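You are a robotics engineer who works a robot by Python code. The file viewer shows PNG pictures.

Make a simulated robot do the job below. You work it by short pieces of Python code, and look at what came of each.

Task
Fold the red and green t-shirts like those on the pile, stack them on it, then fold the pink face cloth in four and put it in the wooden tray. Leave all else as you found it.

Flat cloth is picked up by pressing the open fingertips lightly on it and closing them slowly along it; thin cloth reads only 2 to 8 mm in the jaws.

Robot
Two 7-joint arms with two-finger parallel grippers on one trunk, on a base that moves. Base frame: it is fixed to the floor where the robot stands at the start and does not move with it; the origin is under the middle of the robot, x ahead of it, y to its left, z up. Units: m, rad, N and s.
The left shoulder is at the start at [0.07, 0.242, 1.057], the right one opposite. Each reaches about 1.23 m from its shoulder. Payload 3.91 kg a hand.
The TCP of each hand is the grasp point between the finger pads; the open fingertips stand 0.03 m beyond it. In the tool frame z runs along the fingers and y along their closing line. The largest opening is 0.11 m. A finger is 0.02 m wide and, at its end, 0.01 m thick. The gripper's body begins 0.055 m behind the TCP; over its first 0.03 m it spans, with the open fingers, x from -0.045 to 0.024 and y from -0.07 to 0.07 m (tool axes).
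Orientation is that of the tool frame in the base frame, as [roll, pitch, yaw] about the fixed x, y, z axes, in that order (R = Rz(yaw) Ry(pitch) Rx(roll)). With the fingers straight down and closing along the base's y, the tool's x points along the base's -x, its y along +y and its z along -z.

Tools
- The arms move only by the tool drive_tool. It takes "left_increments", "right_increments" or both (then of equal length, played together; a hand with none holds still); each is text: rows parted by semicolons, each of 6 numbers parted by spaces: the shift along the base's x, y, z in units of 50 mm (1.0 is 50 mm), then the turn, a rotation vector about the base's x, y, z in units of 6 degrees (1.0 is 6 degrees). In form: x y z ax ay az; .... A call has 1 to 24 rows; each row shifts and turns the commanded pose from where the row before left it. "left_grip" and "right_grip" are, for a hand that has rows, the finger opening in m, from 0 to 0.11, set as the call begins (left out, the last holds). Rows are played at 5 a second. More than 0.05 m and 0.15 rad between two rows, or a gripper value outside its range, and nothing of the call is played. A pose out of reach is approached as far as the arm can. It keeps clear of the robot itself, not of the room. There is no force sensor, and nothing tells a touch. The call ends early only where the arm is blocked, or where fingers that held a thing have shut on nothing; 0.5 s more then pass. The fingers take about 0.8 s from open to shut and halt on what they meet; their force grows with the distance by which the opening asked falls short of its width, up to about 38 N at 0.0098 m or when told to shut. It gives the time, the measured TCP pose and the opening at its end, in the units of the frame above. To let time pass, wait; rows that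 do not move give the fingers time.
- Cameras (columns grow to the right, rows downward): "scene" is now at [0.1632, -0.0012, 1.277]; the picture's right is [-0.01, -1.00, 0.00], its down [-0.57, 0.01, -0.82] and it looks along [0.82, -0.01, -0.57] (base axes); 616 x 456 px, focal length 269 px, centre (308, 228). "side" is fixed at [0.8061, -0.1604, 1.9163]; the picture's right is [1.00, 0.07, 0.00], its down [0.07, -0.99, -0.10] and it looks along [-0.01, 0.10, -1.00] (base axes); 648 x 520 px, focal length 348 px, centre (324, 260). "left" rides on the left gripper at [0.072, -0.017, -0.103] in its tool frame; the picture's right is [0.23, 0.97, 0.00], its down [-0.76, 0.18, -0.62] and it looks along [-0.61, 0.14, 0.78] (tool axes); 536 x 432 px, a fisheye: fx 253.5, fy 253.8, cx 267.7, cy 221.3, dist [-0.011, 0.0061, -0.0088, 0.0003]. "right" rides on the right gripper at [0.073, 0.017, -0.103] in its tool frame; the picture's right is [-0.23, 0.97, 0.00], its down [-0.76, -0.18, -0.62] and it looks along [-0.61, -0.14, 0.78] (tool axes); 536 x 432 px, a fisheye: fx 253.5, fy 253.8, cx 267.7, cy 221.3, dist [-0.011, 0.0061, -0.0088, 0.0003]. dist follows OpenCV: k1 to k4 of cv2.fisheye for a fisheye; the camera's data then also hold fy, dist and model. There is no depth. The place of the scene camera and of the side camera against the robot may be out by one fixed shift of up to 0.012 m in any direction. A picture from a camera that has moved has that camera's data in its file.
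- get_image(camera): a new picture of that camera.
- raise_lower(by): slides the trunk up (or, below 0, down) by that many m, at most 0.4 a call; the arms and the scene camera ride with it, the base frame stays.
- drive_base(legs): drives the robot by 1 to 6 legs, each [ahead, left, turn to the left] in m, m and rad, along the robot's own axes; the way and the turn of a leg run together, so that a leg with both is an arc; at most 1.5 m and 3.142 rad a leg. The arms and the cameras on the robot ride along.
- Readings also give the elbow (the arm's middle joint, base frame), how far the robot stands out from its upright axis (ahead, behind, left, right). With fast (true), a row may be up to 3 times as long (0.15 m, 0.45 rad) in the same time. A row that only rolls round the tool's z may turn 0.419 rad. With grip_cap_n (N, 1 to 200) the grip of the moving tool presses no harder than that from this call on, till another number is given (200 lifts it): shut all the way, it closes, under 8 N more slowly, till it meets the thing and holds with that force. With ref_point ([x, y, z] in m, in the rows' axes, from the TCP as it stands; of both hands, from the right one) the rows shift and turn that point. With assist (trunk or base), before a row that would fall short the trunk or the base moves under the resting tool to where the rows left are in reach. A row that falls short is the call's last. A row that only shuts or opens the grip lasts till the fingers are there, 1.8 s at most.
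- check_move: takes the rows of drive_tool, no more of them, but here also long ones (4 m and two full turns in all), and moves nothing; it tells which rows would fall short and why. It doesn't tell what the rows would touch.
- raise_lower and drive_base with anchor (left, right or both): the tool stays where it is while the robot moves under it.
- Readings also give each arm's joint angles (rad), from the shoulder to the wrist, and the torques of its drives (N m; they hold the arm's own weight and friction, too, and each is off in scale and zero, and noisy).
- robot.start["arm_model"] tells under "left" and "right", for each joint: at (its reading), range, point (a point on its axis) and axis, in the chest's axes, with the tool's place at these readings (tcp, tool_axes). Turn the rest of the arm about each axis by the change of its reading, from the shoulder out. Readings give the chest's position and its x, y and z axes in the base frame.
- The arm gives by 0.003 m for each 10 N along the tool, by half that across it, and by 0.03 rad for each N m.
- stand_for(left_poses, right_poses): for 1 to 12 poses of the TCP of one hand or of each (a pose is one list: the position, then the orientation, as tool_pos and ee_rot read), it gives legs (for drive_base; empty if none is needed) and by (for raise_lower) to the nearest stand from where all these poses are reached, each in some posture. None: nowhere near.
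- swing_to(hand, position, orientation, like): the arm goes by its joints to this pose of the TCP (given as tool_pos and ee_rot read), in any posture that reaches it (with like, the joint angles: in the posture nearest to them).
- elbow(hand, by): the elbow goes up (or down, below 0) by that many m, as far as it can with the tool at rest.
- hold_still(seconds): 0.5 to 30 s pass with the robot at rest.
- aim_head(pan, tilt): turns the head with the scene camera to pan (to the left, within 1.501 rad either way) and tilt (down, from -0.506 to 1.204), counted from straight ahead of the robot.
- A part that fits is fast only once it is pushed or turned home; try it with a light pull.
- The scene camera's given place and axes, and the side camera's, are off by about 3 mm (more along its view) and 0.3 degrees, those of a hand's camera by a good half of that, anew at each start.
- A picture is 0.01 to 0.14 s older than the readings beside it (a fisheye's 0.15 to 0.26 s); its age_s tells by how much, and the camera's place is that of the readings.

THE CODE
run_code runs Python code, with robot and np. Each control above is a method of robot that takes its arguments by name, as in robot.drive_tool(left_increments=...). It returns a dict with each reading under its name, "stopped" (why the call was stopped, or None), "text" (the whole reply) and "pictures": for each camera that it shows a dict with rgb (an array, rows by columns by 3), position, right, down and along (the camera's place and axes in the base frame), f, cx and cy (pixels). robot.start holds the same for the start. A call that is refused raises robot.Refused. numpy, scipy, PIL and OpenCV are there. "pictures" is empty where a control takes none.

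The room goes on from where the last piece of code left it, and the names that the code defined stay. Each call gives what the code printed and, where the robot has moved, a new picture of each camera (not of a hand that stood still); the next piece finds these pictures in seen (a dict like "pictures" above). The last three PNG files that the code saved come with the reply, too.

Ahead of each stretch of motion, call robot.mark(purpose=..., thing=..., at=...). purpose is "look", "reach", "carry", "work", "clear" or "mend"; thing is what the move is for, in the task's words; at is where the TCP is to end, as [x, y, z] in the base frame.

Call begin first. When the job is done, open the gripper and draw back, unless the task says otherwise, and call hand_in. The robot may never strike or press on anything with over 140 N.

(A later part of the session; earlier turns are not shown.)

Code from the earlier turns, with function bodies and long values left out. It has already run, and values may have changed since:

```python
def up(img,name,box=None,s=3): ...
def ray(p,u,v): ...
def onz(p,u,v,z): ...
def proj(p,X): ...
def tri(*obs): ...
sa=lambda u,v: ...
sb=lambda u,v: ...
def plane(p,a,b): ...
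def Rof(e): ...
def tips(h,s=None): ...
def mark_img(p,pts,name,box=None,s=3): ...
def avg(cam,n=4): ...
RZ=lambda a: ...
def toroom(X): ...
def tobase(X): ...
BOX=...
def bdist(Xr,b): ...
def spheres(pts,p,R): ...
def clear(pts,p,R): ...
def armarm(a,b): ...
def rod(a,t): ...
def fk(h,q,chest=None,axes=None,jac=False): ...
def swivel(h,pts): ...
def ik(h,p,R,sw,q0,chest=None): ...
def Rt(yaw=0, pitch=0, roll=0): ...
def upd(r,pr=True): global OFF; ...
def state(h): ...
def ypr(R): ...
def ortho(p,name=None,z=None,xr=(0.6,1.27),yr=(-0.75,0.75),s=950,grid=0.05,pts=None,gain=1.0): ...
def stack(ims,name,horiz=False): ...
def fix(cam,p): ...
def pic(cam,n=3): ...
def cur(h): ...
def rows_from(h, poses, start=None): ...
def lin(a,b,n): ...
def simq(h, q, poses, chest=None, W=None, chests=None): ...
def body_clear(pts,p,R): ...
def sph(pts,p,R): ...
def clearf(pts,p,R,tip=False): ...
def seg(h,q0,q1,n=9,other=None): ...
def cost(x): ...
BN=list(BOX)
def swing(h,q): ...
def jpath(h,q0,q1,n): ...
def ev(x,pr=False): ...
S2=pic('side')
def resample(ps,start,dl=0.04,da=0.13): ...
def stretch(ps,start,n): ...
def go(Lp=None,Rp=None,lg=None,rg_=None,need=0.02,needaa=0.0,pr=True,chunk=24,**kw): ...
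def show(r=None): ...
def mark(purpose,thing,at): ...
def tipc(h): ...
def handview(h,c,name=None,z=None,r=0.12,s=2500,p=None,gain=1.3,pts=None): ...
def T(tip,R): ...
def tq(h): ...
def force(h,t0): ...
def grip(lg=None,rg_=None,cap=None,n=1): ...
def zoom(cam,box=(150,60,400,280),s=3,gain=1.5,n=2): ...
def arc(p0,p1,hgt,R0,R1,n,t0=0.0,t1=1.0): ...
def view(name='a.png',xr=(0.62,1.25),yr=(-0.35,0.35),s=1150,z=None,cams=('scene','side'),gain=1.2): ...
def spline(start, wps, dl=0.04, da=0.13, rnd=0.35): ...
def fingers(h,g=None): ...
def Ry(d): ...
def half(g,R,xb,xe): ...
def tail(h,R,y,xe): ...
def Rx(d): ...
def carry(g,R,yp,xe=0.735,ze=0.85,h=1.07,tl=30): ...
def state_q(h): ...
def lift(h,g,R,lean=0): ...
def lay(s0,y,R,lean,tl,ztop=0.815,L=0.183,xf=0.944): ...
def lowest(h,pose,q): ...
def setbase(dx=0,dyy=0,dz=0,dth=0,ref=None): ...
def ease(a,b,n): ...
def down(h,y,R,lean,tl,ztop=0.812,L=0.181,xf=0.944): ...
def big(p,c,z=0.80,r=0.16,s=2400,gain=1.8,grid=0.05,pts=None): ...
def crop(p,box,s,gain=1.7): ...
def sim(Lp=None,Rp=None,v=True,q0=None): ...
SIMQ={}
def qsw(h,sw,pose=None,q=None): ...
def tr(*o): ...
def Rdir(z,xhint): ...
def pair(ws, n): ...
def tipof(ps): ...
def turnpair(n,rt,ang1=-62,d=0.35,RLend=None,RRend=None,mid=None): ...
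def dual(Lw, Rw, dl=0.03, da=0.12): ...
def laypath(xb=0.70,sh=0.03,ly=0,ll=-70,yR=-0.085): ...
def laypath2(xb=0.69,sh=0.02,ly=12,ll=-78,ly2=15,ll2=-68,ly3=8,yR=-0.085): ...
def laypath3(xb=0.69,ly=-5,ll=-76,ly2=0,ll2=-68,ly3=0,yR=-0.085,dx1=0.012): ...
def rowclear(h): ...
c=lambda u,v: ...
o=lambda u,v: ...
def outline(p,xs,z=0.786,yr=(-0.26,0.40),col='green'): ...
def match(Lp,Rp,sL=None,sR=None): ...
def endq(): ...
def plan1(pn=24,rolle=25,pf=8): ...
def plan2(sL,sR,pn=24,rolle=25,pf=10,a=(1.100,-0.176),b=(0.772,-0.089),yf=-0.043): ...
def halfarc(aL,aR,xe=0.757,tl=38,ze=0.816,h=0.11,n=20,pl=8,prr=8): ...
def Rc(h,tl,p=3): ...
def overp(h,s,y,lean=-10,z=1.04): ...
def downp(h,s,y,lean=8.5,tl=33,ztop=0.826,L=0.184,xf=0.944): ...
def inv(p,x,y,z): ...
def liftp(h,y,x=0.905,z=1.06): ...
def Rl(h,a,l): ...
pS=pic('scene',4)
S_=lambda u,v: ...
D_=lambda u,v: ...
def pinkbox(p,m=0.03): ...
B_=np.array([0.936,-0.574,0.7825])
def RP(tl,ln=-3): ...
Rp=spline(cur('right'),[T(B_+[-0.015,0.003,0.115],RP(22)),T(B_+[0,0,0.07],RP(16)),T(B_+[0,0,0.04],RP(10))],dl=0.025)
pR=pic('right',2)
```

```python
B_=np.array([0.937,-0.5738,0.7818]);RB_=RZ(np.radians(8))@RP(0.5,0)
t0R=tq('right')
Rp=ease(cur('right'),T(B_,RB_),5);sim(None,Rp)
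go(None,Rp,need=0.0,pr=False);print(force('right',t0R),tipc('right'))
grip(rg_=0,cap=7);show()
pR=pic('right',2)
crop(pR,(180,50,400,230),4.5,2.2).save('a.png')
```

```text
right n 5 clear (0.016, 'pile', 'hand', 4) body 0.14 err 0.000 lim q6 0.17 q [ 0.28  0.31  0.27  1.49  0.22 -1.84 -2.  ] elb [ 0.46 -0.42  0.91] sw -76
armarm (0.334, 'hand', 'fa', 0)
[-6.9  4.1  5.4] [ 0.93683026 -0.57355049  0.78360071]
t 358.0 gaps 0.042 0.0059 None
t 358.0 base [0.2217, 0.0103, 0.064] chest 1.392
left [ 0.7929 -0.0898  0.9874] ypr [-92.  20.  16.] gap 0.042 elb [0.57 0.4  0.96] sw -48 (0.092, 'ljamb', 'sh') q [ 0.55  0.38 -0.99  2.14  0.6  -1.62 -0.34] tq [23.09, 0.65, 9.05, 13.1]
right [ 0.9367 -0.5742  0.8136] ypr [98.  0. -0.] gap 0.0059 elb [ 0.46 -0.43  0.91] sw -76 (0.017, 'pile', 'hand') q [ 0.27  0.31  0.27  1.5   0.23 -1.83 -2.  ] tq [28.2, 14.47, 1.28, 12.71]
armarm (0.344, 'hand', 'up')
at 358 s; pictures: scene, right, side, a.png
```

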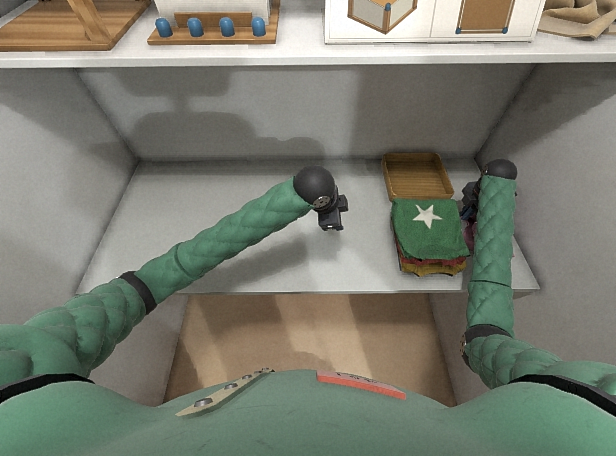

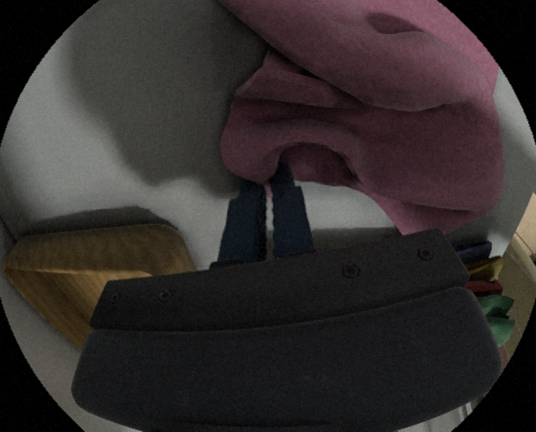

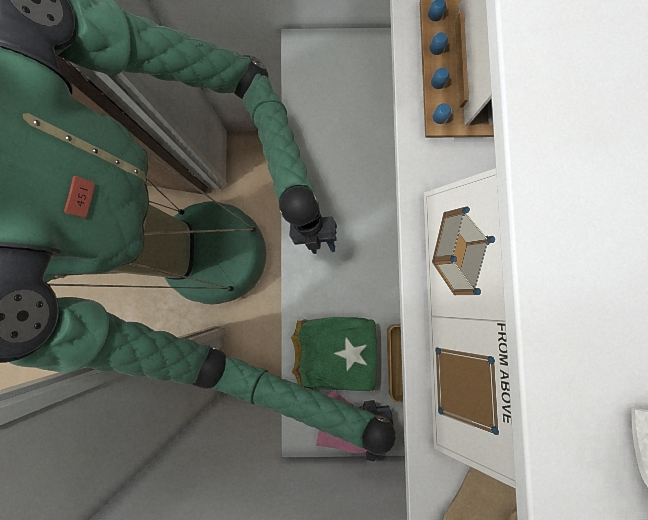

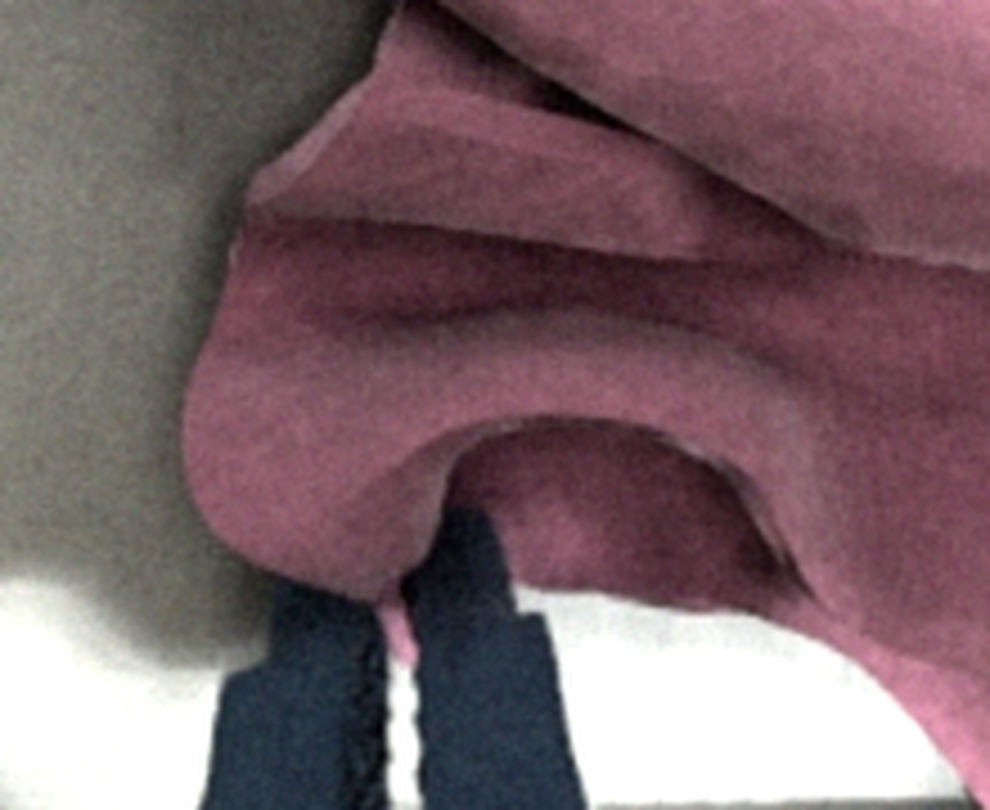

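```python
def pinklift(x1=0.90,z1=1.22,tl=70,yw=0,ln=0):
    R1_=RZ(np.radians(yw))@Rx(ln)@Ry(tl)@Rt(90,0)
    return spline(cur('right'),[T([0.935,-0.58,0.86],RP(18,0)),T([0.92,-0.59,1.02],RP(42,0)),T([x1,-0.575,z1-0.05],RZ(np.radians(yw/2))@RP(tl-8,0)),T([x1,-0.54,z1],R1_)],dl=0.035)
for args in((0.90,1.22,70,0,0),(0.88,1.25,70,10,0),(0.88,1.25,60,10,0),(0.86,1.25,55,0,0)):
    Rp=pinklift(*args);print(args);sim(None,Rp);print([round(float(k[0][5]),2) for k in SIMQ['right']],rowclear('right'),[round(float(k[0][3]),2) for k in SIMQ['right']][-3:])
```

```text
(0.9, 1.22, 70, 0, 0)
right n 13 clear (0.017, 'rwall', 'cam', 5) body 0.10 err 0.000 lim q6 0.20 q [ 0.3   0.14  0.62  2.28  0.56 -1.51 -1.93] elb [ 0.47 -0.35  0.89] sw -94
armarm (0.296, 'hand', 'fa', 12)
[-1.8, -1.76, -1.73, -1.7, -1.68, -1.66, -1.64, -1.62, -1.61, -1.59, -1.57, -1.55, -1.51] [0.027, 0.025, 0.023, 0.021, 0.019, 0.017, 0.017, 0.018, 0.021, 0.025, 0.031, 0.044, 0.064] [2.2, 2.24, 2.28]
(0.88, 1.25, 70, 10, 0)
right n 14 clear (0.016, 'rwall', 'cam', 8) body 0.12 err 0.000 lim q6 0.20 q [ 0.34  0.2   0.69  2.27  0.78 -1.65 -1.98] elb [ 0.49 -0.38  0.91] sw -94
armarm (0.304, 'hand', 'up', 13)
[-1.8, -1.76, -1.73, -1.7, -1.68, -1.66, -1.65, -1.65, -1.65, -1.65, -1.66, -1.66, -1.66, -1.65] [0.027, 0.025, 0.023, 0.021, 0.019, 0.017, 0.016, 0.016, 0.016, 0.016, 0.018, 0.021, 0.028, 0.042] [2.22, 2.25, 2.27]
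(0.88, 1.25, 60, 10, 0)
right n 14 clear (0.016, 'rwall', 'cam', 7) body 0.13 err 0.000 lim q6 0.17 q [ 0.39  0.26  0.64  2.26  0.71 -1.82 -1.92] elb [ 0.51 -0.41  0.93] sw -92
armarm (0.306, 'hand', 'up', 13)
[-1.8, -1.76, -1.73, -1.7, -1.68, -1.67, -1.67, -1.68, -1.71, -1.75, -1.78, -1.82, -1.83, -1.82] [0.027, 0.025, 0.023, 0.021, 0.019, 0.017, 0.016, 0.016, 0.016, 0.017, 0.019, 0.022, 0.029, 0.043] [2.2, 2.23, 2.26]
(0.86, 1.25, 55, 0, 0)
right n 14 clear (0.017, 'rwall', 'cam', 5) body 0.13 err 0.000 lim q6 0.09 q [ 0.39  0.26  0.59  2.33  0.53 -1.9  -1.8 ] elb [ 0.51 -0.41  0.93] sw -91
armarm (0.307, 'hand', 'up', 13)
[-1.8, -1.76, -1.73, -1.7, -1.68, -1.67, -1.68, -1.71, -1.74, -1.8, -1.85, -1.89, -1.92, -1.9] [0.027, 0.025, 0.023, 0.021, 0.018, 0.017, 0.017, 0.018, 0.02, 0.022, 0.026, 0.032, 0.044, 0.064] [2.24, 2.28, 2.33]
at 358 s; pictures: none, as the robot has not moved
```

```python
Rp=spline(cur('right'),[T([0.935,-0.576,0.86],RP(18,-2)),T([0.92,-0.58,1.02],RP(43,-2)),T([0.895,-0.575,1.20],RP(68,-2))],dl=0.03)
sim(None,Rp)
mark('carry','pink face cloth',[0.9,-0.05,1.15])
go(None,Rp,need=0.015,grip_cap_n=25)
pS=pic('scene',4);pL=pic('left',2);pR=pic('right',2);pD=pic('side',2)
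stack([crop(pS,(420,60,616,300),3.4,1.6),crop(pL,(170,130,370,300),4,1.8)],'a.png',True)
```

```text
right n 14 clear (0.029, 'rwall', 'cam', 8) body 0.12 err 0.000 lim q6 0.21 q [ 0.26  0.19  0.66  2.24  0.6  -1.5  -1.97] elb [ 0.45 -0.37  0.89] sw -91
armarm (0.323, 'hand', 'up', 13)
t 361.4 base [0.2217, 0.0103, 0.064] chest 1.392
left [ 0.7928 -0.0899  0.9871] ypr [-92.  20.  16.] gap 0.042 elb [0.57 0.4  0.96] sw -48 (0.092, 'ljamb', 'sh') q [ 0.55  0.38 -0.99  2.14  0.6  -1.62 -0.34] tq [24.03, -0.38, 9.68, 13.02]
right [ 0.8671 -0.5746  1.2098] ypr [ 90.  -2. -68.] gap 0.0044 elb [ 0.45 -0.37  0.89] sw -91 (0.031, 'rwall', 'cam') q [ 0.26  0.18  0.67  2.25  0.61 -1.48 -1.97] tq [24.97, 12.66, -3.02, 10.5]
armarm (0.322, 'hand', 'up')
at 366 s; pictures: scene, right, side, a.png
```

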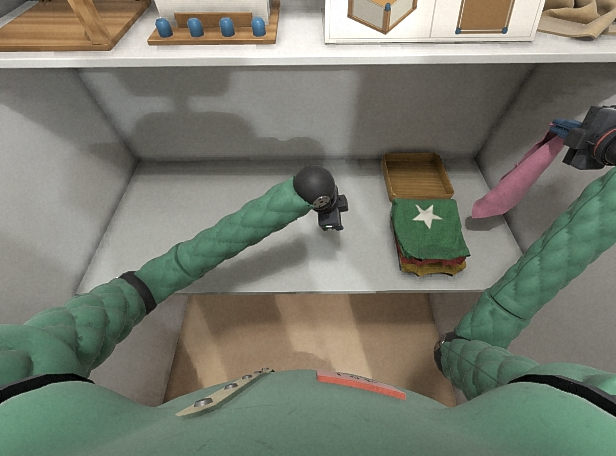

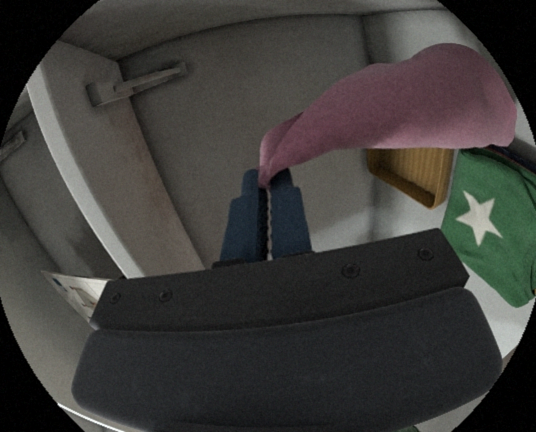

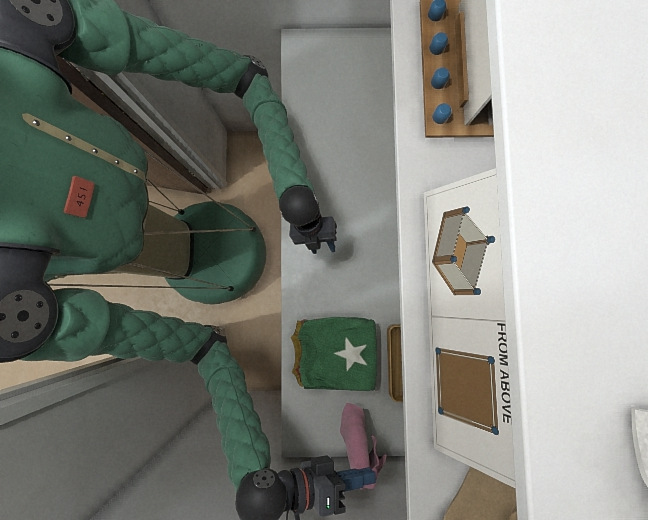

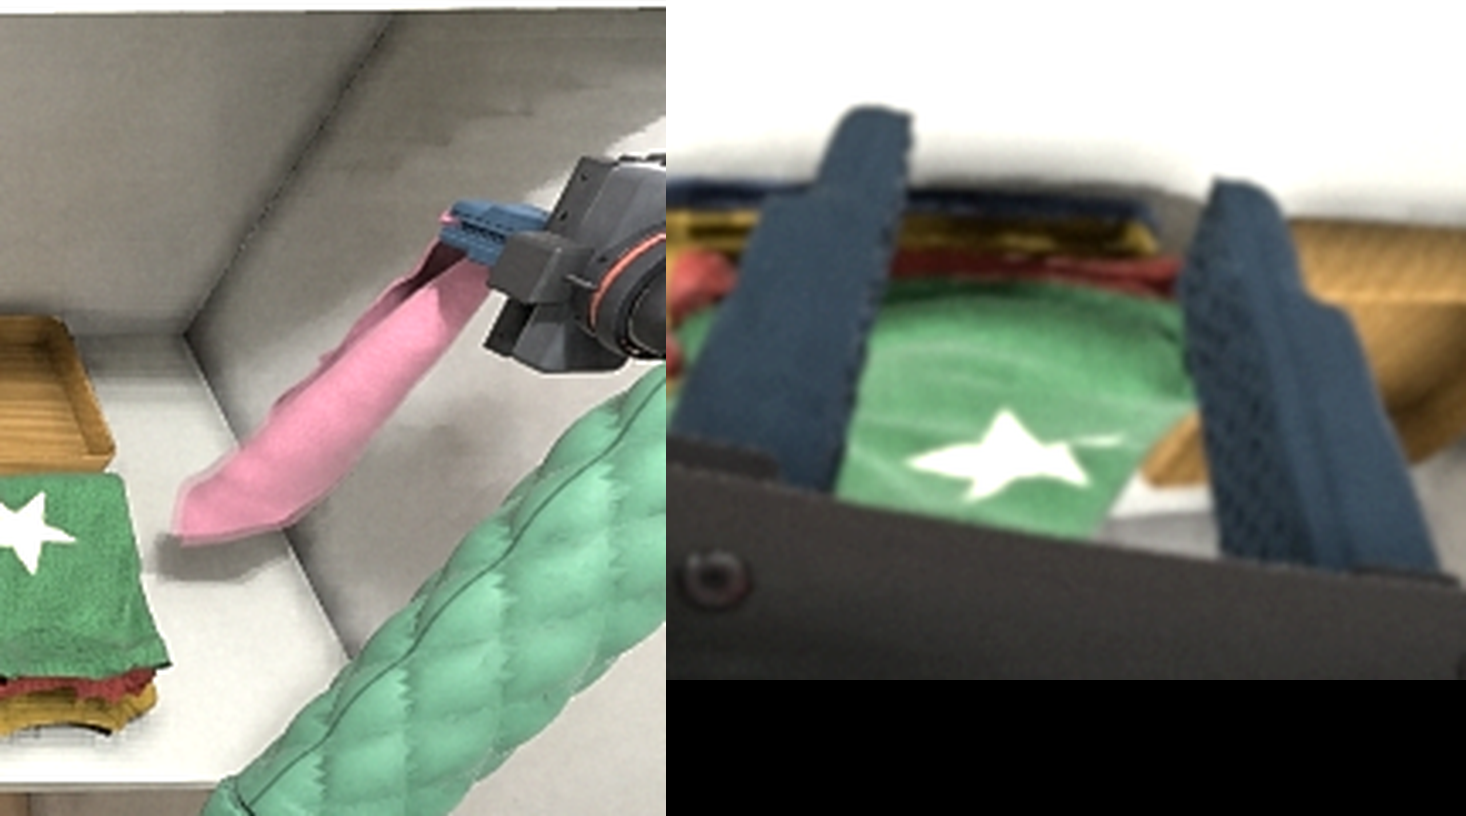

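```python
print(tr((pS,420+180/3.4,60+542/3.4),(pD,350,404)),tipc('right'))
stack([crop(pD,(325,392,405,500),7,1.7),crop(pR,(240,20,536,220),3.3,1.9)],'a.png',True)
```

```text
(array([ 0.871, -0.552,  0.855]), [0.0054, 0.0054]) [ 0.89495735 -0.57506476  1.19861605]
at 366 s; pictures: a.png
```

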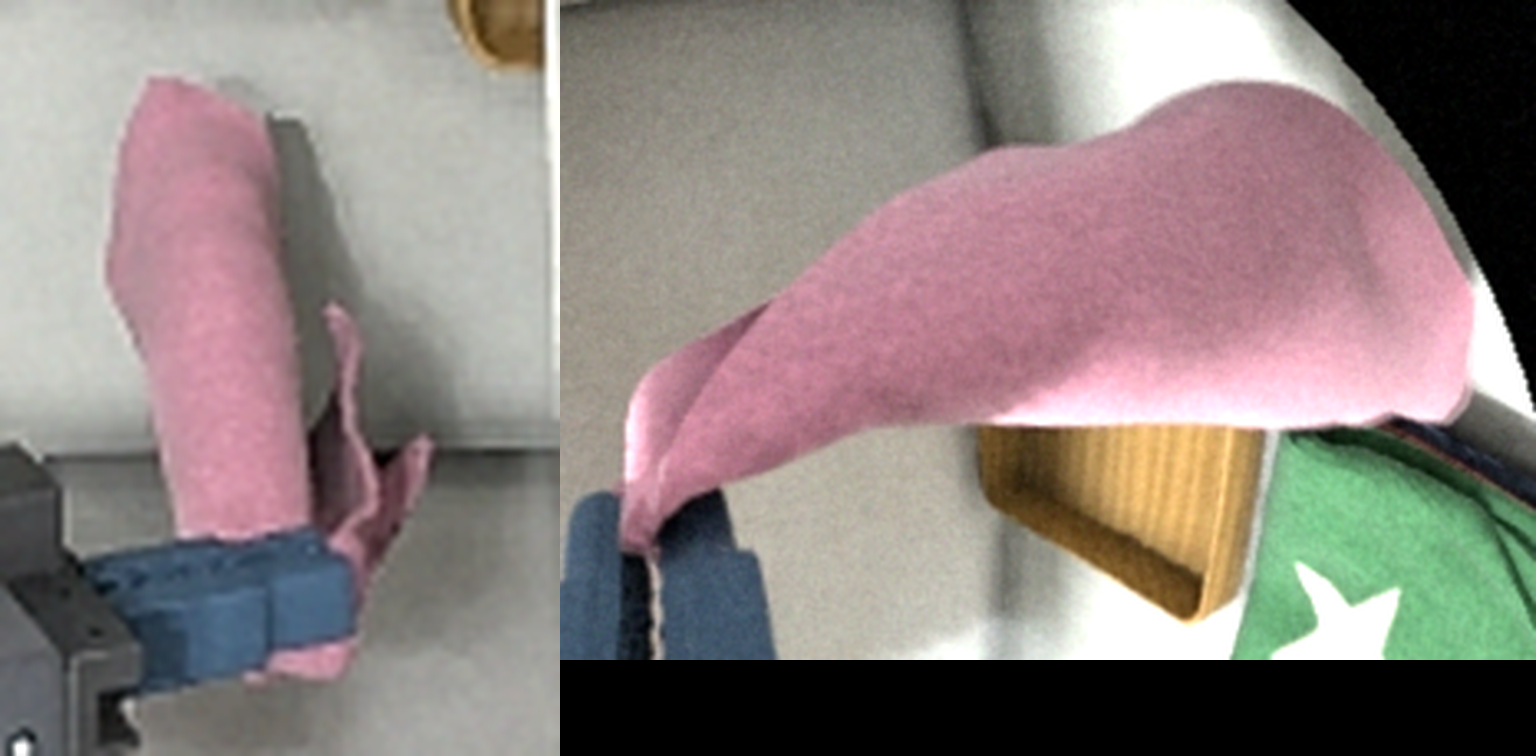

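```python
def RH(yw,tl=68,ln=0): return RZ(np.radians(yw))@Rx(ln)@Ry(tl)@Rt(90,0)
def passp(yw=70,tl=68,end=(0.83,-0.10,1.18)):
    return spline(cur('right'),[T([0.885,-0.565,1.25],RH(0,70)),T([0.86,-0.38,1.25],RH(yw*0.35,70)),T([0.84,-0.2,1.245],RH(yw*0.8,tl)),T(end,RH(yw,tl))],dl=0.03)
Lw=spline(cur('left'),[T([0.80,0.08,0.98],Rx(-45)@Rt(-90,0)),T([0.82,0.17,0.97],Rx(-70)@Rt(-90,0))],dl=0.03)
for yw,tl in((70,68),(80,60),(60,68)):
    Lp,Rp=match(Lw,passp(yw,tl));print(yw,tl);sim(Lp,Rp);print([round(float(k[0][5]),2) for k in SIMQ['right']],rowclear('right'),[round(float(body_clear(*k[1:4])),2) for k in SIMQ['right']],[round(float(k[0][3]),2) for k in SIMQ['right']])
```

```text
70 68
left n 17 clear (0.014, 'ljamb', 'up', 16) body 0.15 err 0.000 lim q4 0.33 q [ 0.1   0.75 -0.32  1.96  1.86 -1.17 -1.22] elb [0.36 0.59 1.  ] sw -37
right n 17 clear (0.035, 'rwall', 'cam', 0) body 0.03 err 0.000 lim q4 0.09 q [ 0.23 -0.    0.1   2.33  1.13 -1.78 -2.15] elb [ 0.45 -0.25  0.87] sw -92
armarm (0.332, 'hand', 'up', 0)
[-1.54, -1.58, -1.61, -1.63, -1.65, -1.67, -1.69, -1.71, -1.73, -1.75, -1.78, -1.79, -1.8, -1.8, -1.79, -1.78, -1.78] [0.035, 0.053, 0.074, 0.074, 0.074, 0.074, 0.074, 0.074, 0.074, 0.074, 0.074, 0.069, 0.059, 0.051, 0.047, 0.049, 0.054] [0.12, 0.12, 0.11, 0.11, 0.1, 0.1, 0.09, 0.09, 0.08, 0.08, 0.07, 0.07, 0.06, 0.05, 0.05, 0.04, 0.03] [2.27, 2.31, 2.33, 2.36, 2.38, 2.4, 2.41, 2.42, 2.43, 2.42, 2.42, 2.41, 2.4, 2.39, 2.37, 2.35, 2.33]
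80 60
left n 17 clear (0.014, 'ljamb', 'up', 16) body 0.15 err 0.000 lim q4 0.33 q [ 0.1   0.75 -0.32  1.96  1.86 -1.17 -1.22] elb [0.36 0.59 1.  ] sw -37
right n 17 clear (0.016, 'shelf', 'cam', 15) body 0.06 err 0.000 lim q6 0.08 q [ 0.32  0.07  0.04  2.26  1.22 -1.91 -2.15] elb [ 0.49 -0.29  0.89] sw -87
armarm (0.332, 'hand', 'up', 0)
[-1.54, -1.58, -1.61, -1.64, -1.66, -1.69, -1.72, -1.75, -1.79, -1.83, -1.86, -1.89, -1.92, -1.93, -1.93, -1.92, -1.91] [0.035, 0.052, 0.072, 0.074, 0.074, 0.074, 0.074, 0.074, 0.074, 0.073, 0.059, 0.046, 0.034, 0.024, 0.016, 0.016, 0.023] [0.12, 0.12, 0.12, 0.11, 0.11, 0.1, 0.1, 0.1, 0.1, 0.1, 0.1, 0.09, 0.09, 0.08, 0.07, 0.07, 0.06] [2.27, 2.3, 2.33, 2.35, 2.37, 2.38, 2.39, 2.4, 2.39, 2.39, 2.38, 2.36, 2.34, 2.33, 2.31, 2.29, 2.26]
60 68
left n 17 clear (0.014, 'ljamb', 'up', 16) body 0.15 err 0.000 lim q4 0.33 q [ 0.1   0.75 -0.32  1.96  1.86 -1.17 -1.22] elb [0.36 0.59 1.  ] sw -37
right n 17 clear (0.035, 'rwall', 'cam', 0) body 0.02 err 0.000 lim q4 0.05 q [ 0.18 -0.03  0.08  2.4   0.97 -1.7  -2.09] elb [ 0.42 -0.24  0.87] sw -93
armarm (0.332, 'hand', 'up', 0)
[-1.54, -1.58, -1.6, -1.63, -1.64, -1.66, -1.68, -1.7, -1.71, -1.73, -1.75, -1.76, -1.76, -1.75, -1.74, -1.72, -1.7] [0.035, 0.054, 0.074, 0.074, 0.074, 0.074, 0.074, 0.074, 0.074, 0.074, 0.074, 0.074, 0.074, 0.074, 0.07, 0.071, 0.074] [0.12, 0.12, 0.11, 0.11, 0.1, 0.09, 0.09, 0.08, 0.08, 0.07, 0.07, 0.06, 0.05, 0.04, 0.04, 0.03, 0.02] [2.27, 2.31, 2.34, 2.37, 2.39, 2.41, 2.43, 2.45, 2.46, 2.46, 2.46, 2.46, 2.45, 2.44, 2.43, 2.42, 2.4]
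at 366 s; pictures: none, as the robot has not moved
```

```python
def passp(yw=75,tl=72,end=(0.83,-0.10,1.17)):
    return spline(cur('right'),[T([0.89,-0.55,1.245],RH(10,72)),T([0.86,-0.42,1.248],RH(48,74)),T([0.825,-0.27,1.245],RH(yw,tl+2)),T([0.825,-0.16,1.225],RH(yw,tl)),T(end,RH(yw,tl))],dl=0.03,da=0.11)
Lw=spline(cur('left'),[T([0.82,0.05,0.98],Rx(-35)@Ry(10)@Rt(-90,0)),T([0.86,0.13,0.97],Rx(-60)@Rt(-90,0))],dl=0.03)
for yw,tl in((75,72),(85,75)):
    Lp,Rp=match(Lw,passp(yw,tl));print(yw,tl);sim(Lp,Rp);print([round(float(k[0][5]),2) for k in SIMQ['right']],rowclear('right'),[round(float(body_clear(*k[1:4])),2) for k in SIMQ['right']],[round(float(k[0][3]),2) for k in SIMQ['right']])
```

```text
75 72
left n 19 clear (0.039, 'ljamb', 'up', 18) body 0.15 err 0.000 lim q4 0.32 q [ 0.27  0.72 -0.46  1.94  1.66 -1.19 -1.04] elb [0.43 0.58 1.  ] sw -38
right n 19 clear (0.023, 'shelf', 'cam', 13) body 0.03 err 0.000 lim q6 0.12 q [ 0.21 -0.01  0.12  2.28  1.24 -1.76 -2.23] elb [ 0.44 -0.25  0.87] sw -92
armarm (0.334, 'hand', 'up', 0)
[-1.54, -1.57, -1.61, -1.65, -1.68, -1.72, -1.75, -1.79, -1.82, -1.85, -1.87, -1.88, -1.89, -1.88, -1.87, -1.85, -1.82, -1.79, -1.76] [0.031, 0.035, 0.043, 0.053, 0.065, 0.074, 0.071, 0.061, 0.051, 0.042, 0.034, 0.028, 0.025, 0.023, 0.025, 0.028, 0.035, 0.047, 0.063] [0.12, 0.13, 0.13, 0.13, 0.13, 0.13, 0.13, 0.13, 0.12, 0.12, 0.11, 0.1, 0.09, 0.08, 0.07, 0.06, 0.05, 0.04, 0.03] [2.25, 2.25, 2.25, 2.24, 2.23, 2.22, 2.22, 2.21, 2.21, 2.22, 2.22, 2.23, 2.24, 2.26, 2.28, 2.29, 2.29, 2.29, 2.28]
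85 75
left n 20 clear (0.039, 'ljamb', 'up', 19) body 0.15 err 0.000 lim q4 0.32 q [ 0.27  0.72 -0.46  1.94  1.66 -1.2  -1.04] elb [0.43 0.58 1.  ] sw -38
right n 20 clear (0.004, 'shelf', 'cam', 14) body 0.04 err 0.000 lim q6 0.07 q [ 0.25 -0.02  0.14  2.19  1.4  -1.84 -2.3 ] elb [ 0.46 -0.25  0.88] sw -93
armarm (0.333, 'hand', 'up', 0)
[-1.54, -1.57, -1.61, -1.64, -1.68, -1.71, -1.75, -1.78, -1.82, -1.85, -1.88, -1.91, -1.93, -1.94, -1.94, -1.92, -1.9, -1.88, -1.86, -1.84] [0.031, 0.035, 0.043, 0.053, 0.064, 0.074, 0.071, 0.06, 0.049, 0.038, 0.027, 0.017, 0.009, 0.005, 0.004, 0.008, 0.014, 0.026, 0.042, 0.061] [0.12, 0.13, 0.13, 0.13, 0.13, 0.13, 0.13, 0.13, 0.12, 0.12, 0.12, 0.11, 0.1, 0.09, 0.08, 0.07, 0.06, 0.05, 0.04, 0.03] [2.25, 2.25, 2.25, 2.24, 2.23, 2.22, 2.21, 2.2, 2.19, 2.18, 2.17, 2.16, 2.16, 2.16, 2.17, 2.19, 2.2, 2.21, 2.2, 2.19]
at 366 s; pictures: none, as the robot has not moved
```

```python
Rp=spline(cur('right'),[T([0.89,-0.55,1.245],RH(10,74)),T([0.855,-0.42,1.248],RH(46,80)),T([0.815,-0.27,1.245],RH(72,82)),T([0.815,-0.17,1.225],RH(75,80)),T([0.83,-0.12,1.17],RH(75,74))],dl=0.03,da=0.11)
Lw=spline(cur('left'),[T([0.82,0.05,0.98],Rx(-35)@Ry(10)@Rt(-90,0)),T([0.87,0.11,0.97],Rx(-60)@Rt(-90,0))],dl=0.03)
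Lp,Rp=match(Lw,Rp);sim(Lp,Rp)
go(Lp,Rp,need=0.025)
pS=pic('scene',4);pL=pic('left',2);pR=pic('right',2);pD=pic('side',2)
stack([crop(pS,(270,80,450,280),4,1.6),crop(pD,(290,200,410,330),6,1.7)],'a.png',True)
crop(pL,(60,20,500,330),2.6,1.8).save('b.png')
```

```text
left n 19 clear (0.046, 'ljamb', 'up', 18) body 0.15 err 0.000 lim q4 0.32 q [ 0.3   0.69 -0.49  1.93  1.63 -1.2  -1.02] elb [0.45 0.56 0.99] sw -40
right n 19 clear (0.031, 'rwall', 'cam', 0) body 0.03 err 0.000 lim q6 0.20 q [ 0.2  -0.01  0.17  2.27  1.29 -1.77 -2.26] elb [ 0.43 -0.25  0.87] sw -93
armarm (0.333, 'hand', 'up', 0)
t 370.9 base [0.2217, 0.0103, 0.064] chest 1.392
left [0.8706 0.1358 0.9852] ypr [-90.  60.   0.] gap 0.042 elb [0.45 0.57 0.99] sw -40 (0.045, 'ljamb', 'up') q [ 0.31  0.69 -0.5   1.93  1.63 -1.18 -1.03] tq [20.84, 26.24, 11.92, 12.87]
right [ 0.8226 -0.1479  1.178 ] ypr [165.  -0. -74.] gap 0.0042 elb [ 0.42 -0.32  0.87] sw -84 (0.067, 'shelf', 'cam') q [ 0.18  0.12  0.1   2.26  1.35 -1.62 -2.24] tq [25.05, 1.37, -0.65, 10.71]
armarm (0.345, 'sh', 'sh')
at 375 s; pictures: scene, right, left, side, a.png, b.png
```

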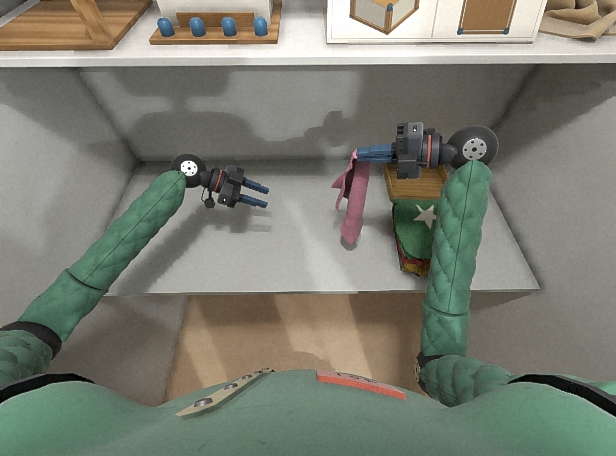

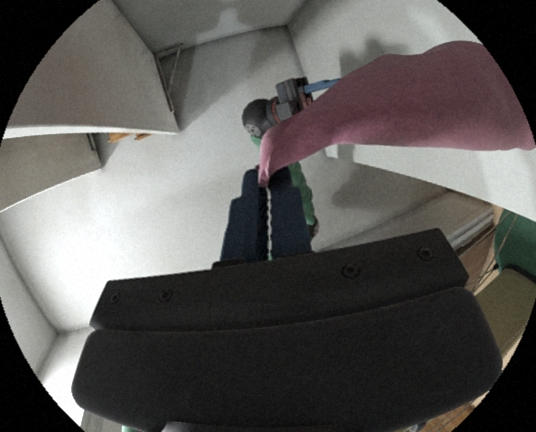

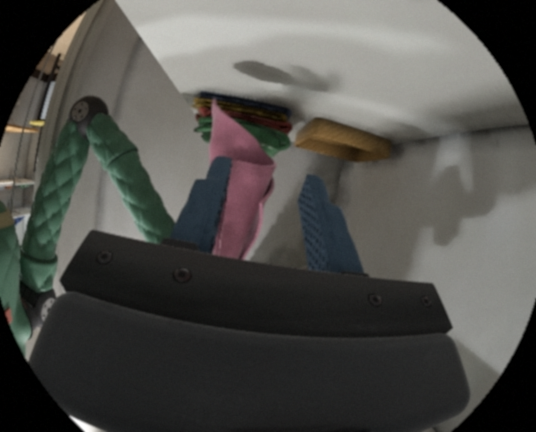

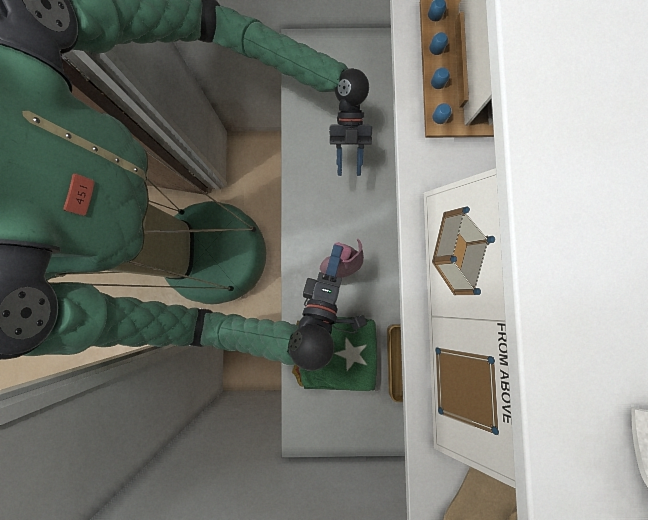

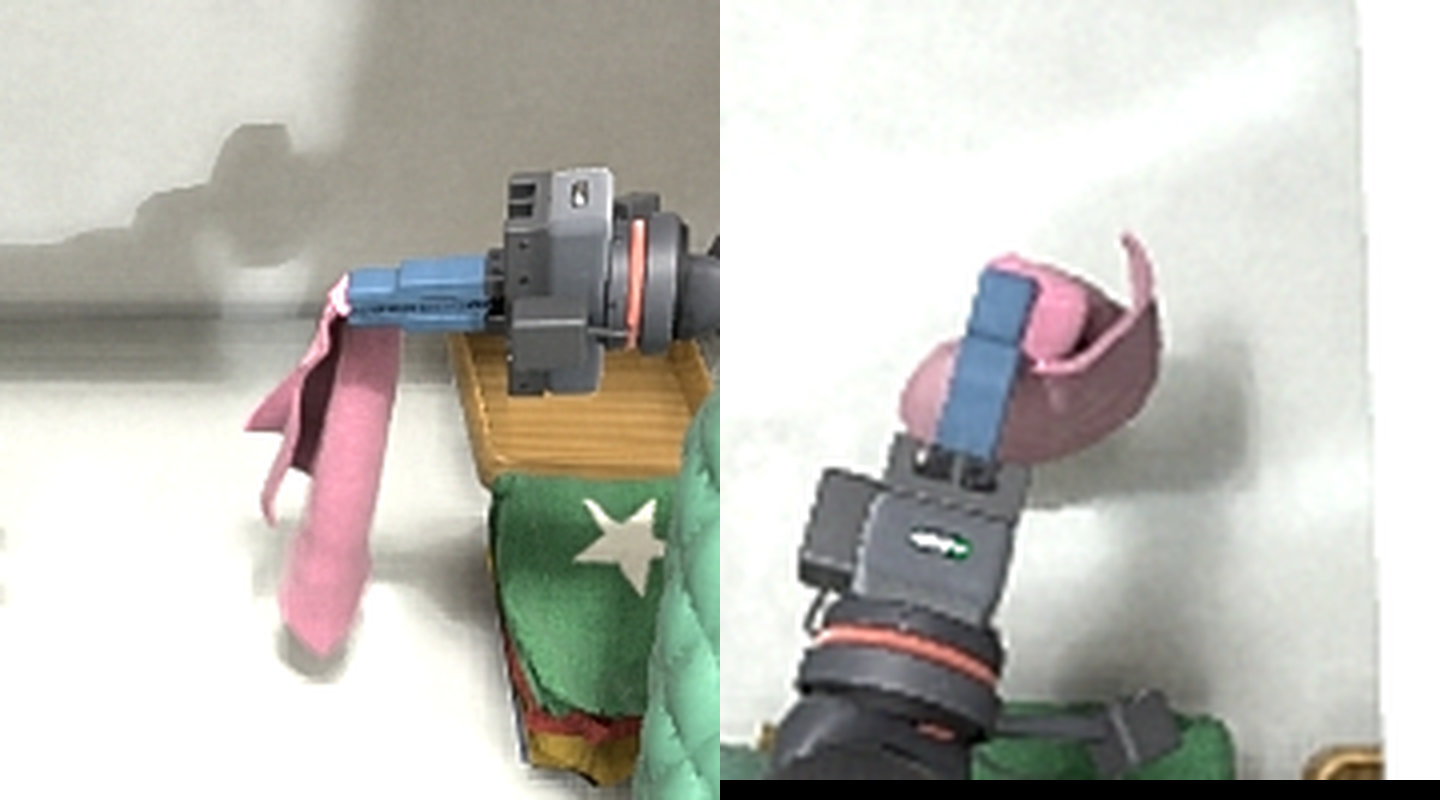

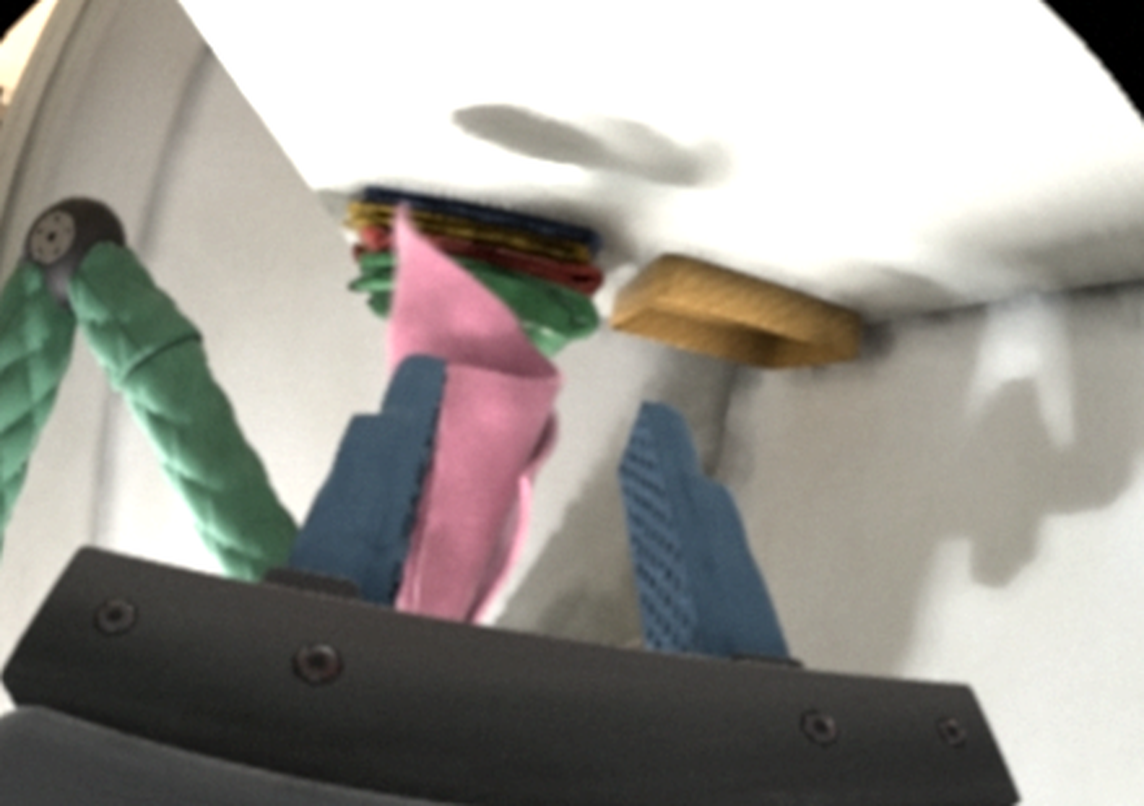

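```python
pS=pic('scene',4);pD=pic('side',4)
c1=tr((pS,331.25,187.5),(pD,357.7,238.8));print('C1',c1,np.linalg.norm(c1[0]-tipc('right')))
print('low',tr((pS,270+322/4,80+655/4),(pL,60+403/2.6,20+205/2.6)))
print('C1 in left cam',proj(pL,tobase(c1[0][None])))
for uv in((60+445/2.6,20+365/2.6),(60+400/2.6,20+360/2.6),(60+560/2.6,20+378/2.6)):
    print('C2',uv,tr((pS,270+272/4,80+526/4),(pL,*uv)))
print('fold',tr((pS,270+308/4,80+475/4),(pL,60+560/2.6,20+378/2.6)))
print(tipc('right'))
stack([crop(pS,(320,140,380,255),8,1.6),crop(pD,(320,228,372,285),12,1.5),crop(pL,(190,85,300,270),5,1.8)],'a.png',True)
```

```text
C1 (array([ 0.888, -0.078,  0.99 ]), [0.0008, 0.0008]) 0.19341611978464063
low (array([ 0.786, -0.146,  0.845]), [0.0023, 0.0023])
C1 in left cam [[261.34403084 197.792021  ]]
C2 (231.15384615384616, 160.3846153846154) (array([ 0.836, -0.099,  0.946]), [0.0016, 0.0016])
C2 (213.84615384615384, 158.46153846153845) (array([ 0.819, -0.096,  0.953]), [0.0076, 0.0076])
C2 (275.38461538461536, 165.3846153846154) (array([ 0.881, -0.103,  0.926]), [0.0254, 0.0254])
fold (array([ 0.9  , -0.132,  0.935]), [0.0063, 0.0063])
[ 0.83009033 -0.12011003  1.16967474]
at 375 s; pictures: a.png
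```

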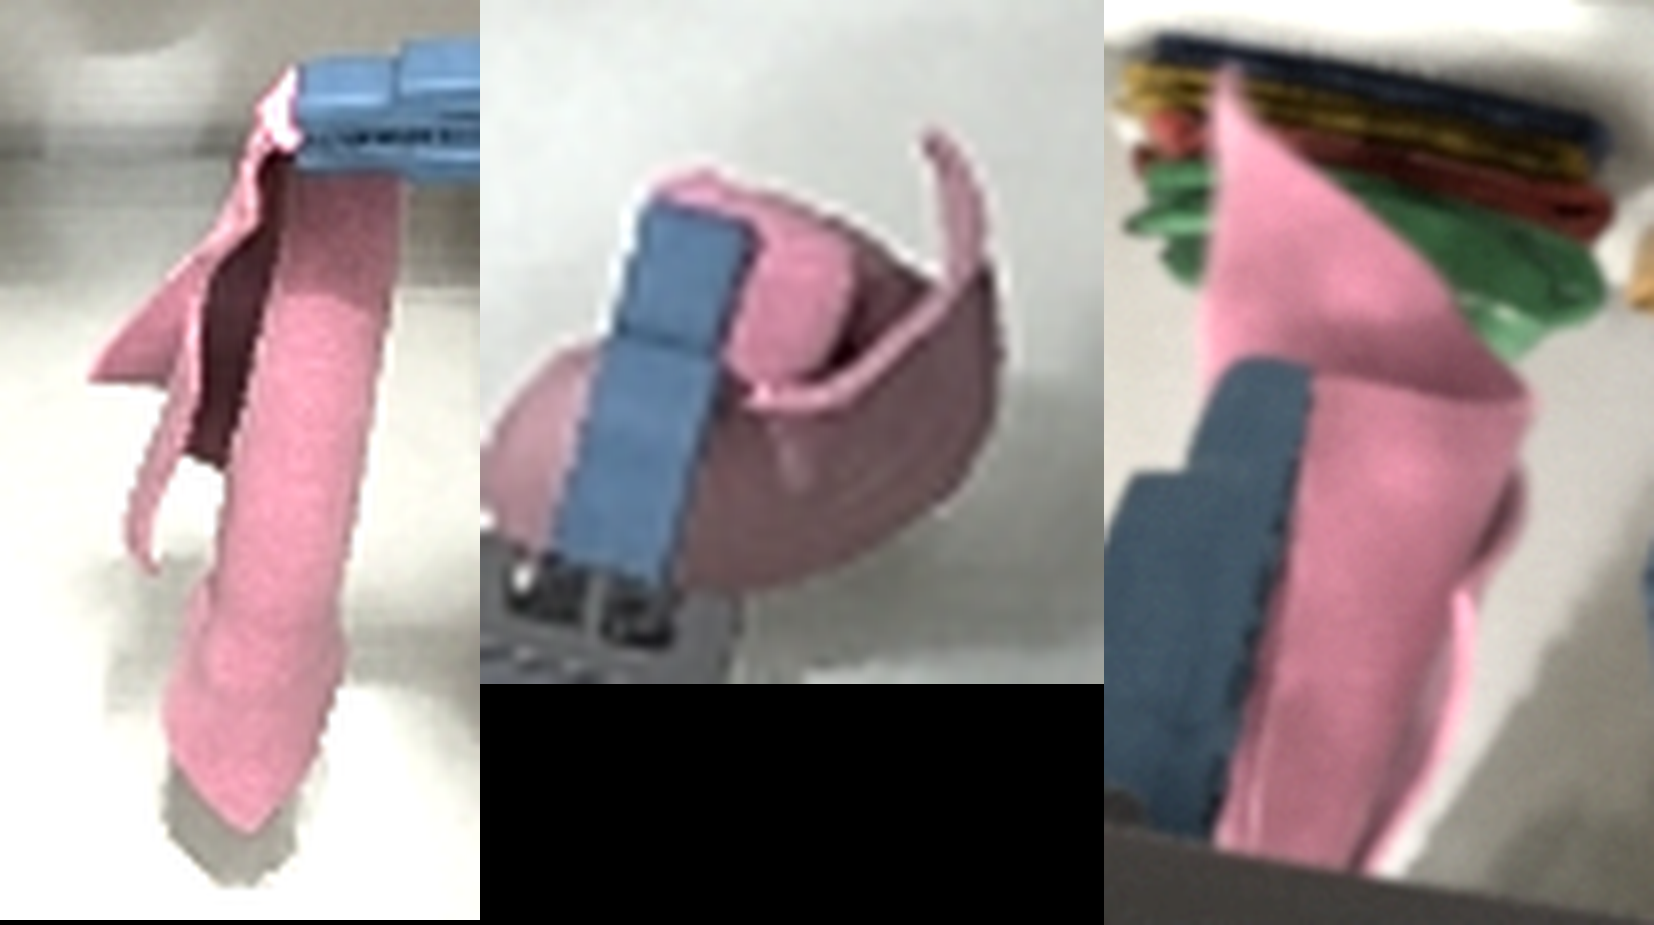

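```python
RC1=RZ(np.radians(3))@Rx(-92)@Rt(-90,0)
c1p=np.array([0.891,-0.099,1.001])
zc=RC1[:,2]
Lp=spline(cur('left'),[T(c1p-0.12*zc,RC1),T(c1p-0.05*zc,RC1)],dl=0.025,da=0.1)
sim(Lp+lin(Lp[-1],T(c1p,RC1),3),None);print([round(float(k[0][5]),2) for k in SIMQ['left']])
mark('reach','pink face cloth',T(c1p,RC1)[0])
go(Lp,None,lg=0.032)
pS=pic('scene',4);pL=pic('left',2);pD=pic('side',4)
stack([crop(pS,(295,140,380,255),7,1.6),crop(pD,(320,205,380,285),10,1.5),crop(pL,(160,30,370,270),3.3,1.8)],'a.png',True)
```

```text
left n 11 clear (0.046, 'ljamb', 'up', 0) body 0.11 err 0.000 lim q4 0.60 q [ 0.25  0.28 -0.51  1.78  1.8  -0.97 -1.25] elb [0.45 0.37 0.89] sw -64
armarm (0.218, 'hand', 'hand', 10)
[-1.16, -1.13, -1.1, -1.09, -1.07, -1.05, -1.03, -1.01, -1.0, -0.98, -0.97]
t 377.4 base [0.2217, 0.0103, 0.064] chest 1.3921
left [ 0.8869 -0.0188  0.9976] ypr [  92.   88. -179.] gap 0.031 elb [0.44 0.4  0.9 ] sw -62 (0.074, 'ljamb', 'up') q [ 0.22  0.34 -0.45  1.8   1.86 -1.01 -1.29] tq [20.74, 7.59, 5.86, 16.1]
right [ 0.8222 -0.1489  1.1776] ypr [165.  -0. -74.] gap 0.0042 elb [ 0.42 -0.32  0.87] sw -84 (0.068, 'shelf', 'cam') q [ 0.18  0.12  0.1   2.27  1.35 -1.62 -2.24] tq [24.87, 2.01, 0.34, 11.38]
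armarm (0.262, 'hand', 'hand')
at 378 s; pictures: scene, left, side, a.png
```

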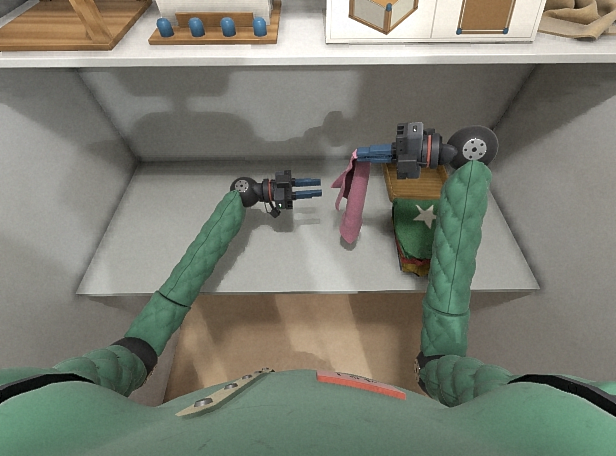

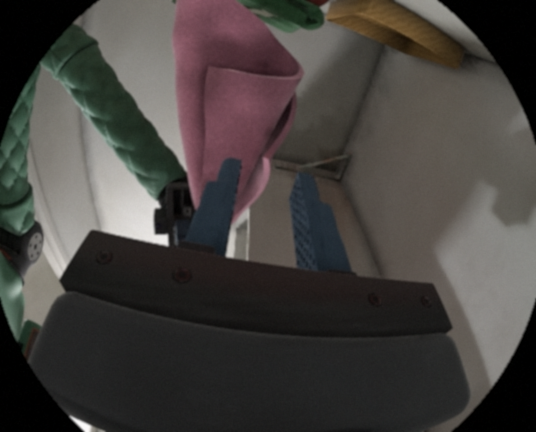

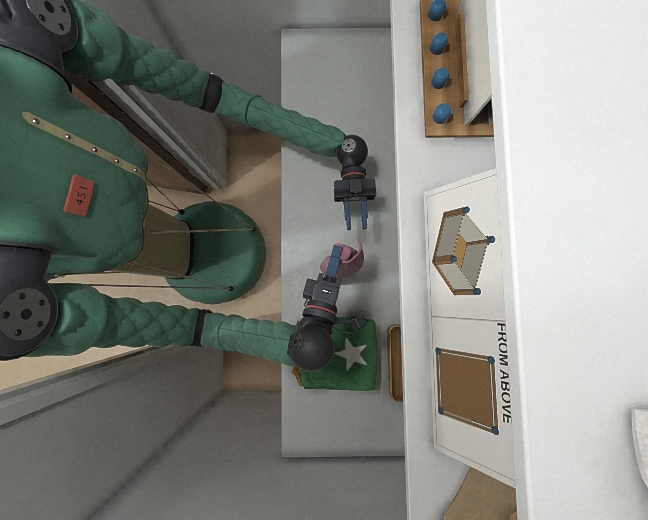

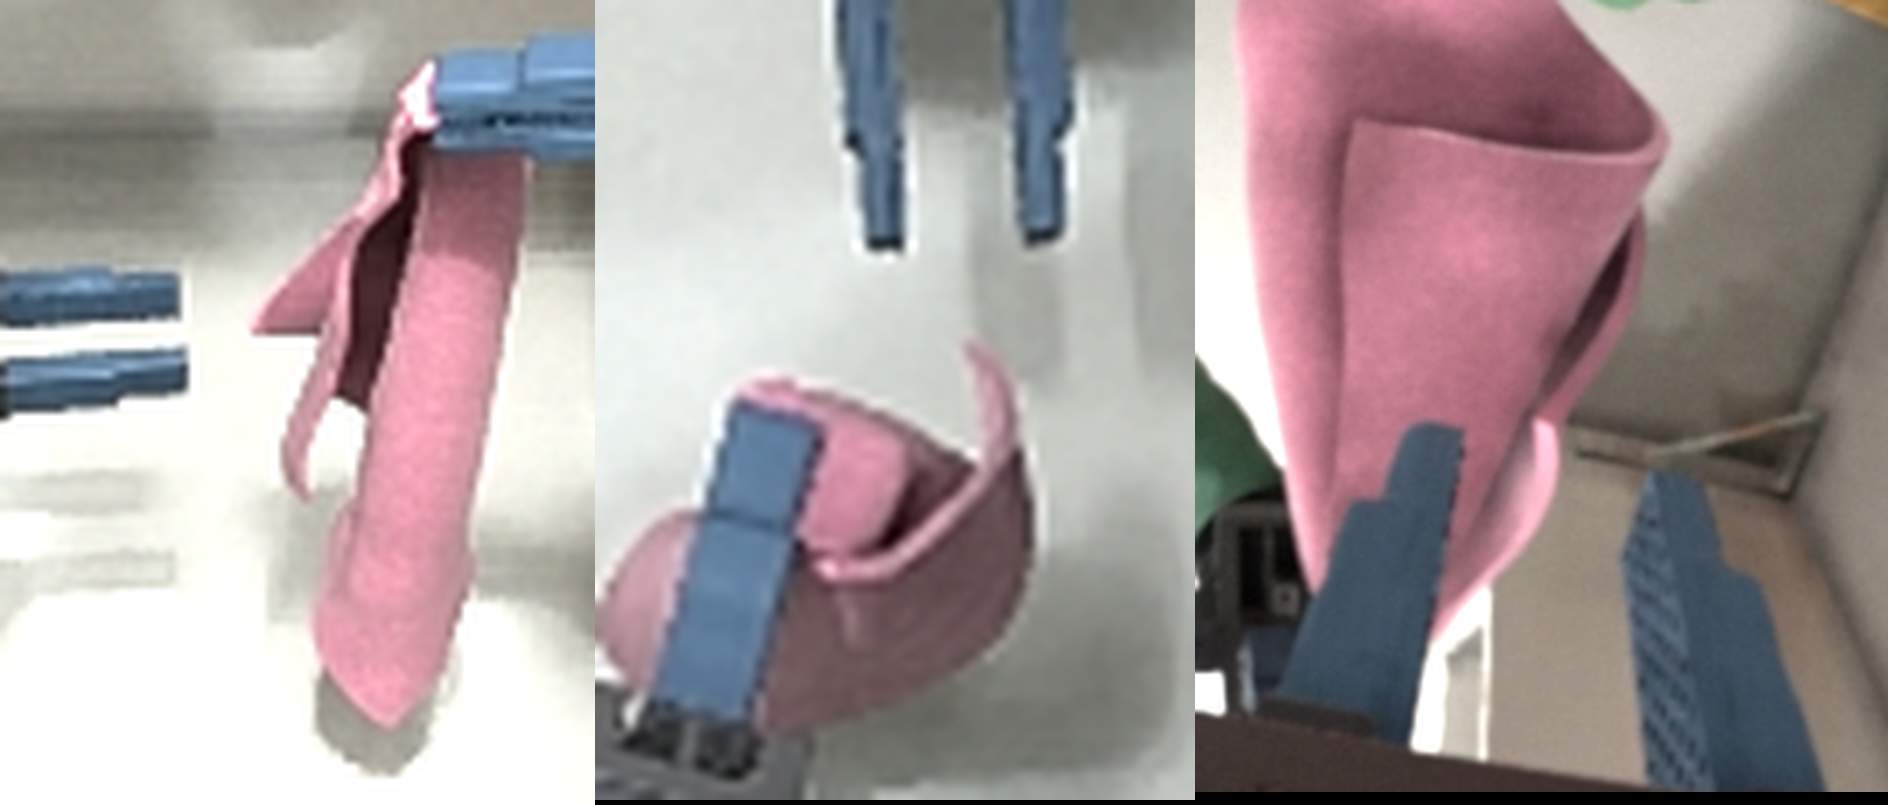

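```python
print('C1',tr((pS,295+252/7,140+332/7),(pL,266,158.8)),tr((pD,320+(972-595)/10,205+342/10),(pL,266,158.8)),tr((pD,320+(972-595)/10,205+342/10),(pS,295+252/7,140+332/7)))
print('tips by cams',tr((pS,295+183/7,140+332/7),(pD,320+(962-595)/10,205+244/10)),tipc('left'))
```

```text
C1 (array([ 0.887, -0.077,  0.996]), [0.0031, 0.0031]) (array([ 0.889, -0.079,  0.999]), [0.0008, 0.0008]) (array([ 0.889, -0.079,  0.99 ]), [0.0005, 0.0005])
tips by cams (array([ 0.886, -0.051,  0.992]), [0.0008, 0.0008]) [ 0.88847532 -0.04876044  0.99864364]
at 378 s; pictures: none, as the robot has not moved
```

```python
c1p=np.array([0.896,-0.100,1.007])
go(ease(cur('left'),T(c1p,RC1),4),None,pr=False)
grip(lg=0,cap=30)
pS=pic('scene',4);pL=pic('left',2);pD=pic('side',4)
stack([crop(pS,(295,140,380,255),7,1.6),crop(pD,(320,205,380,285),10,1.5),crop(pL,(160,0,370,240),3.3,1.8)],'a.png',True)
```

```text
t 381.4 gaps 0.0026 0.0042 None
at 382 s; pictures: scene, left, side, a.png
```

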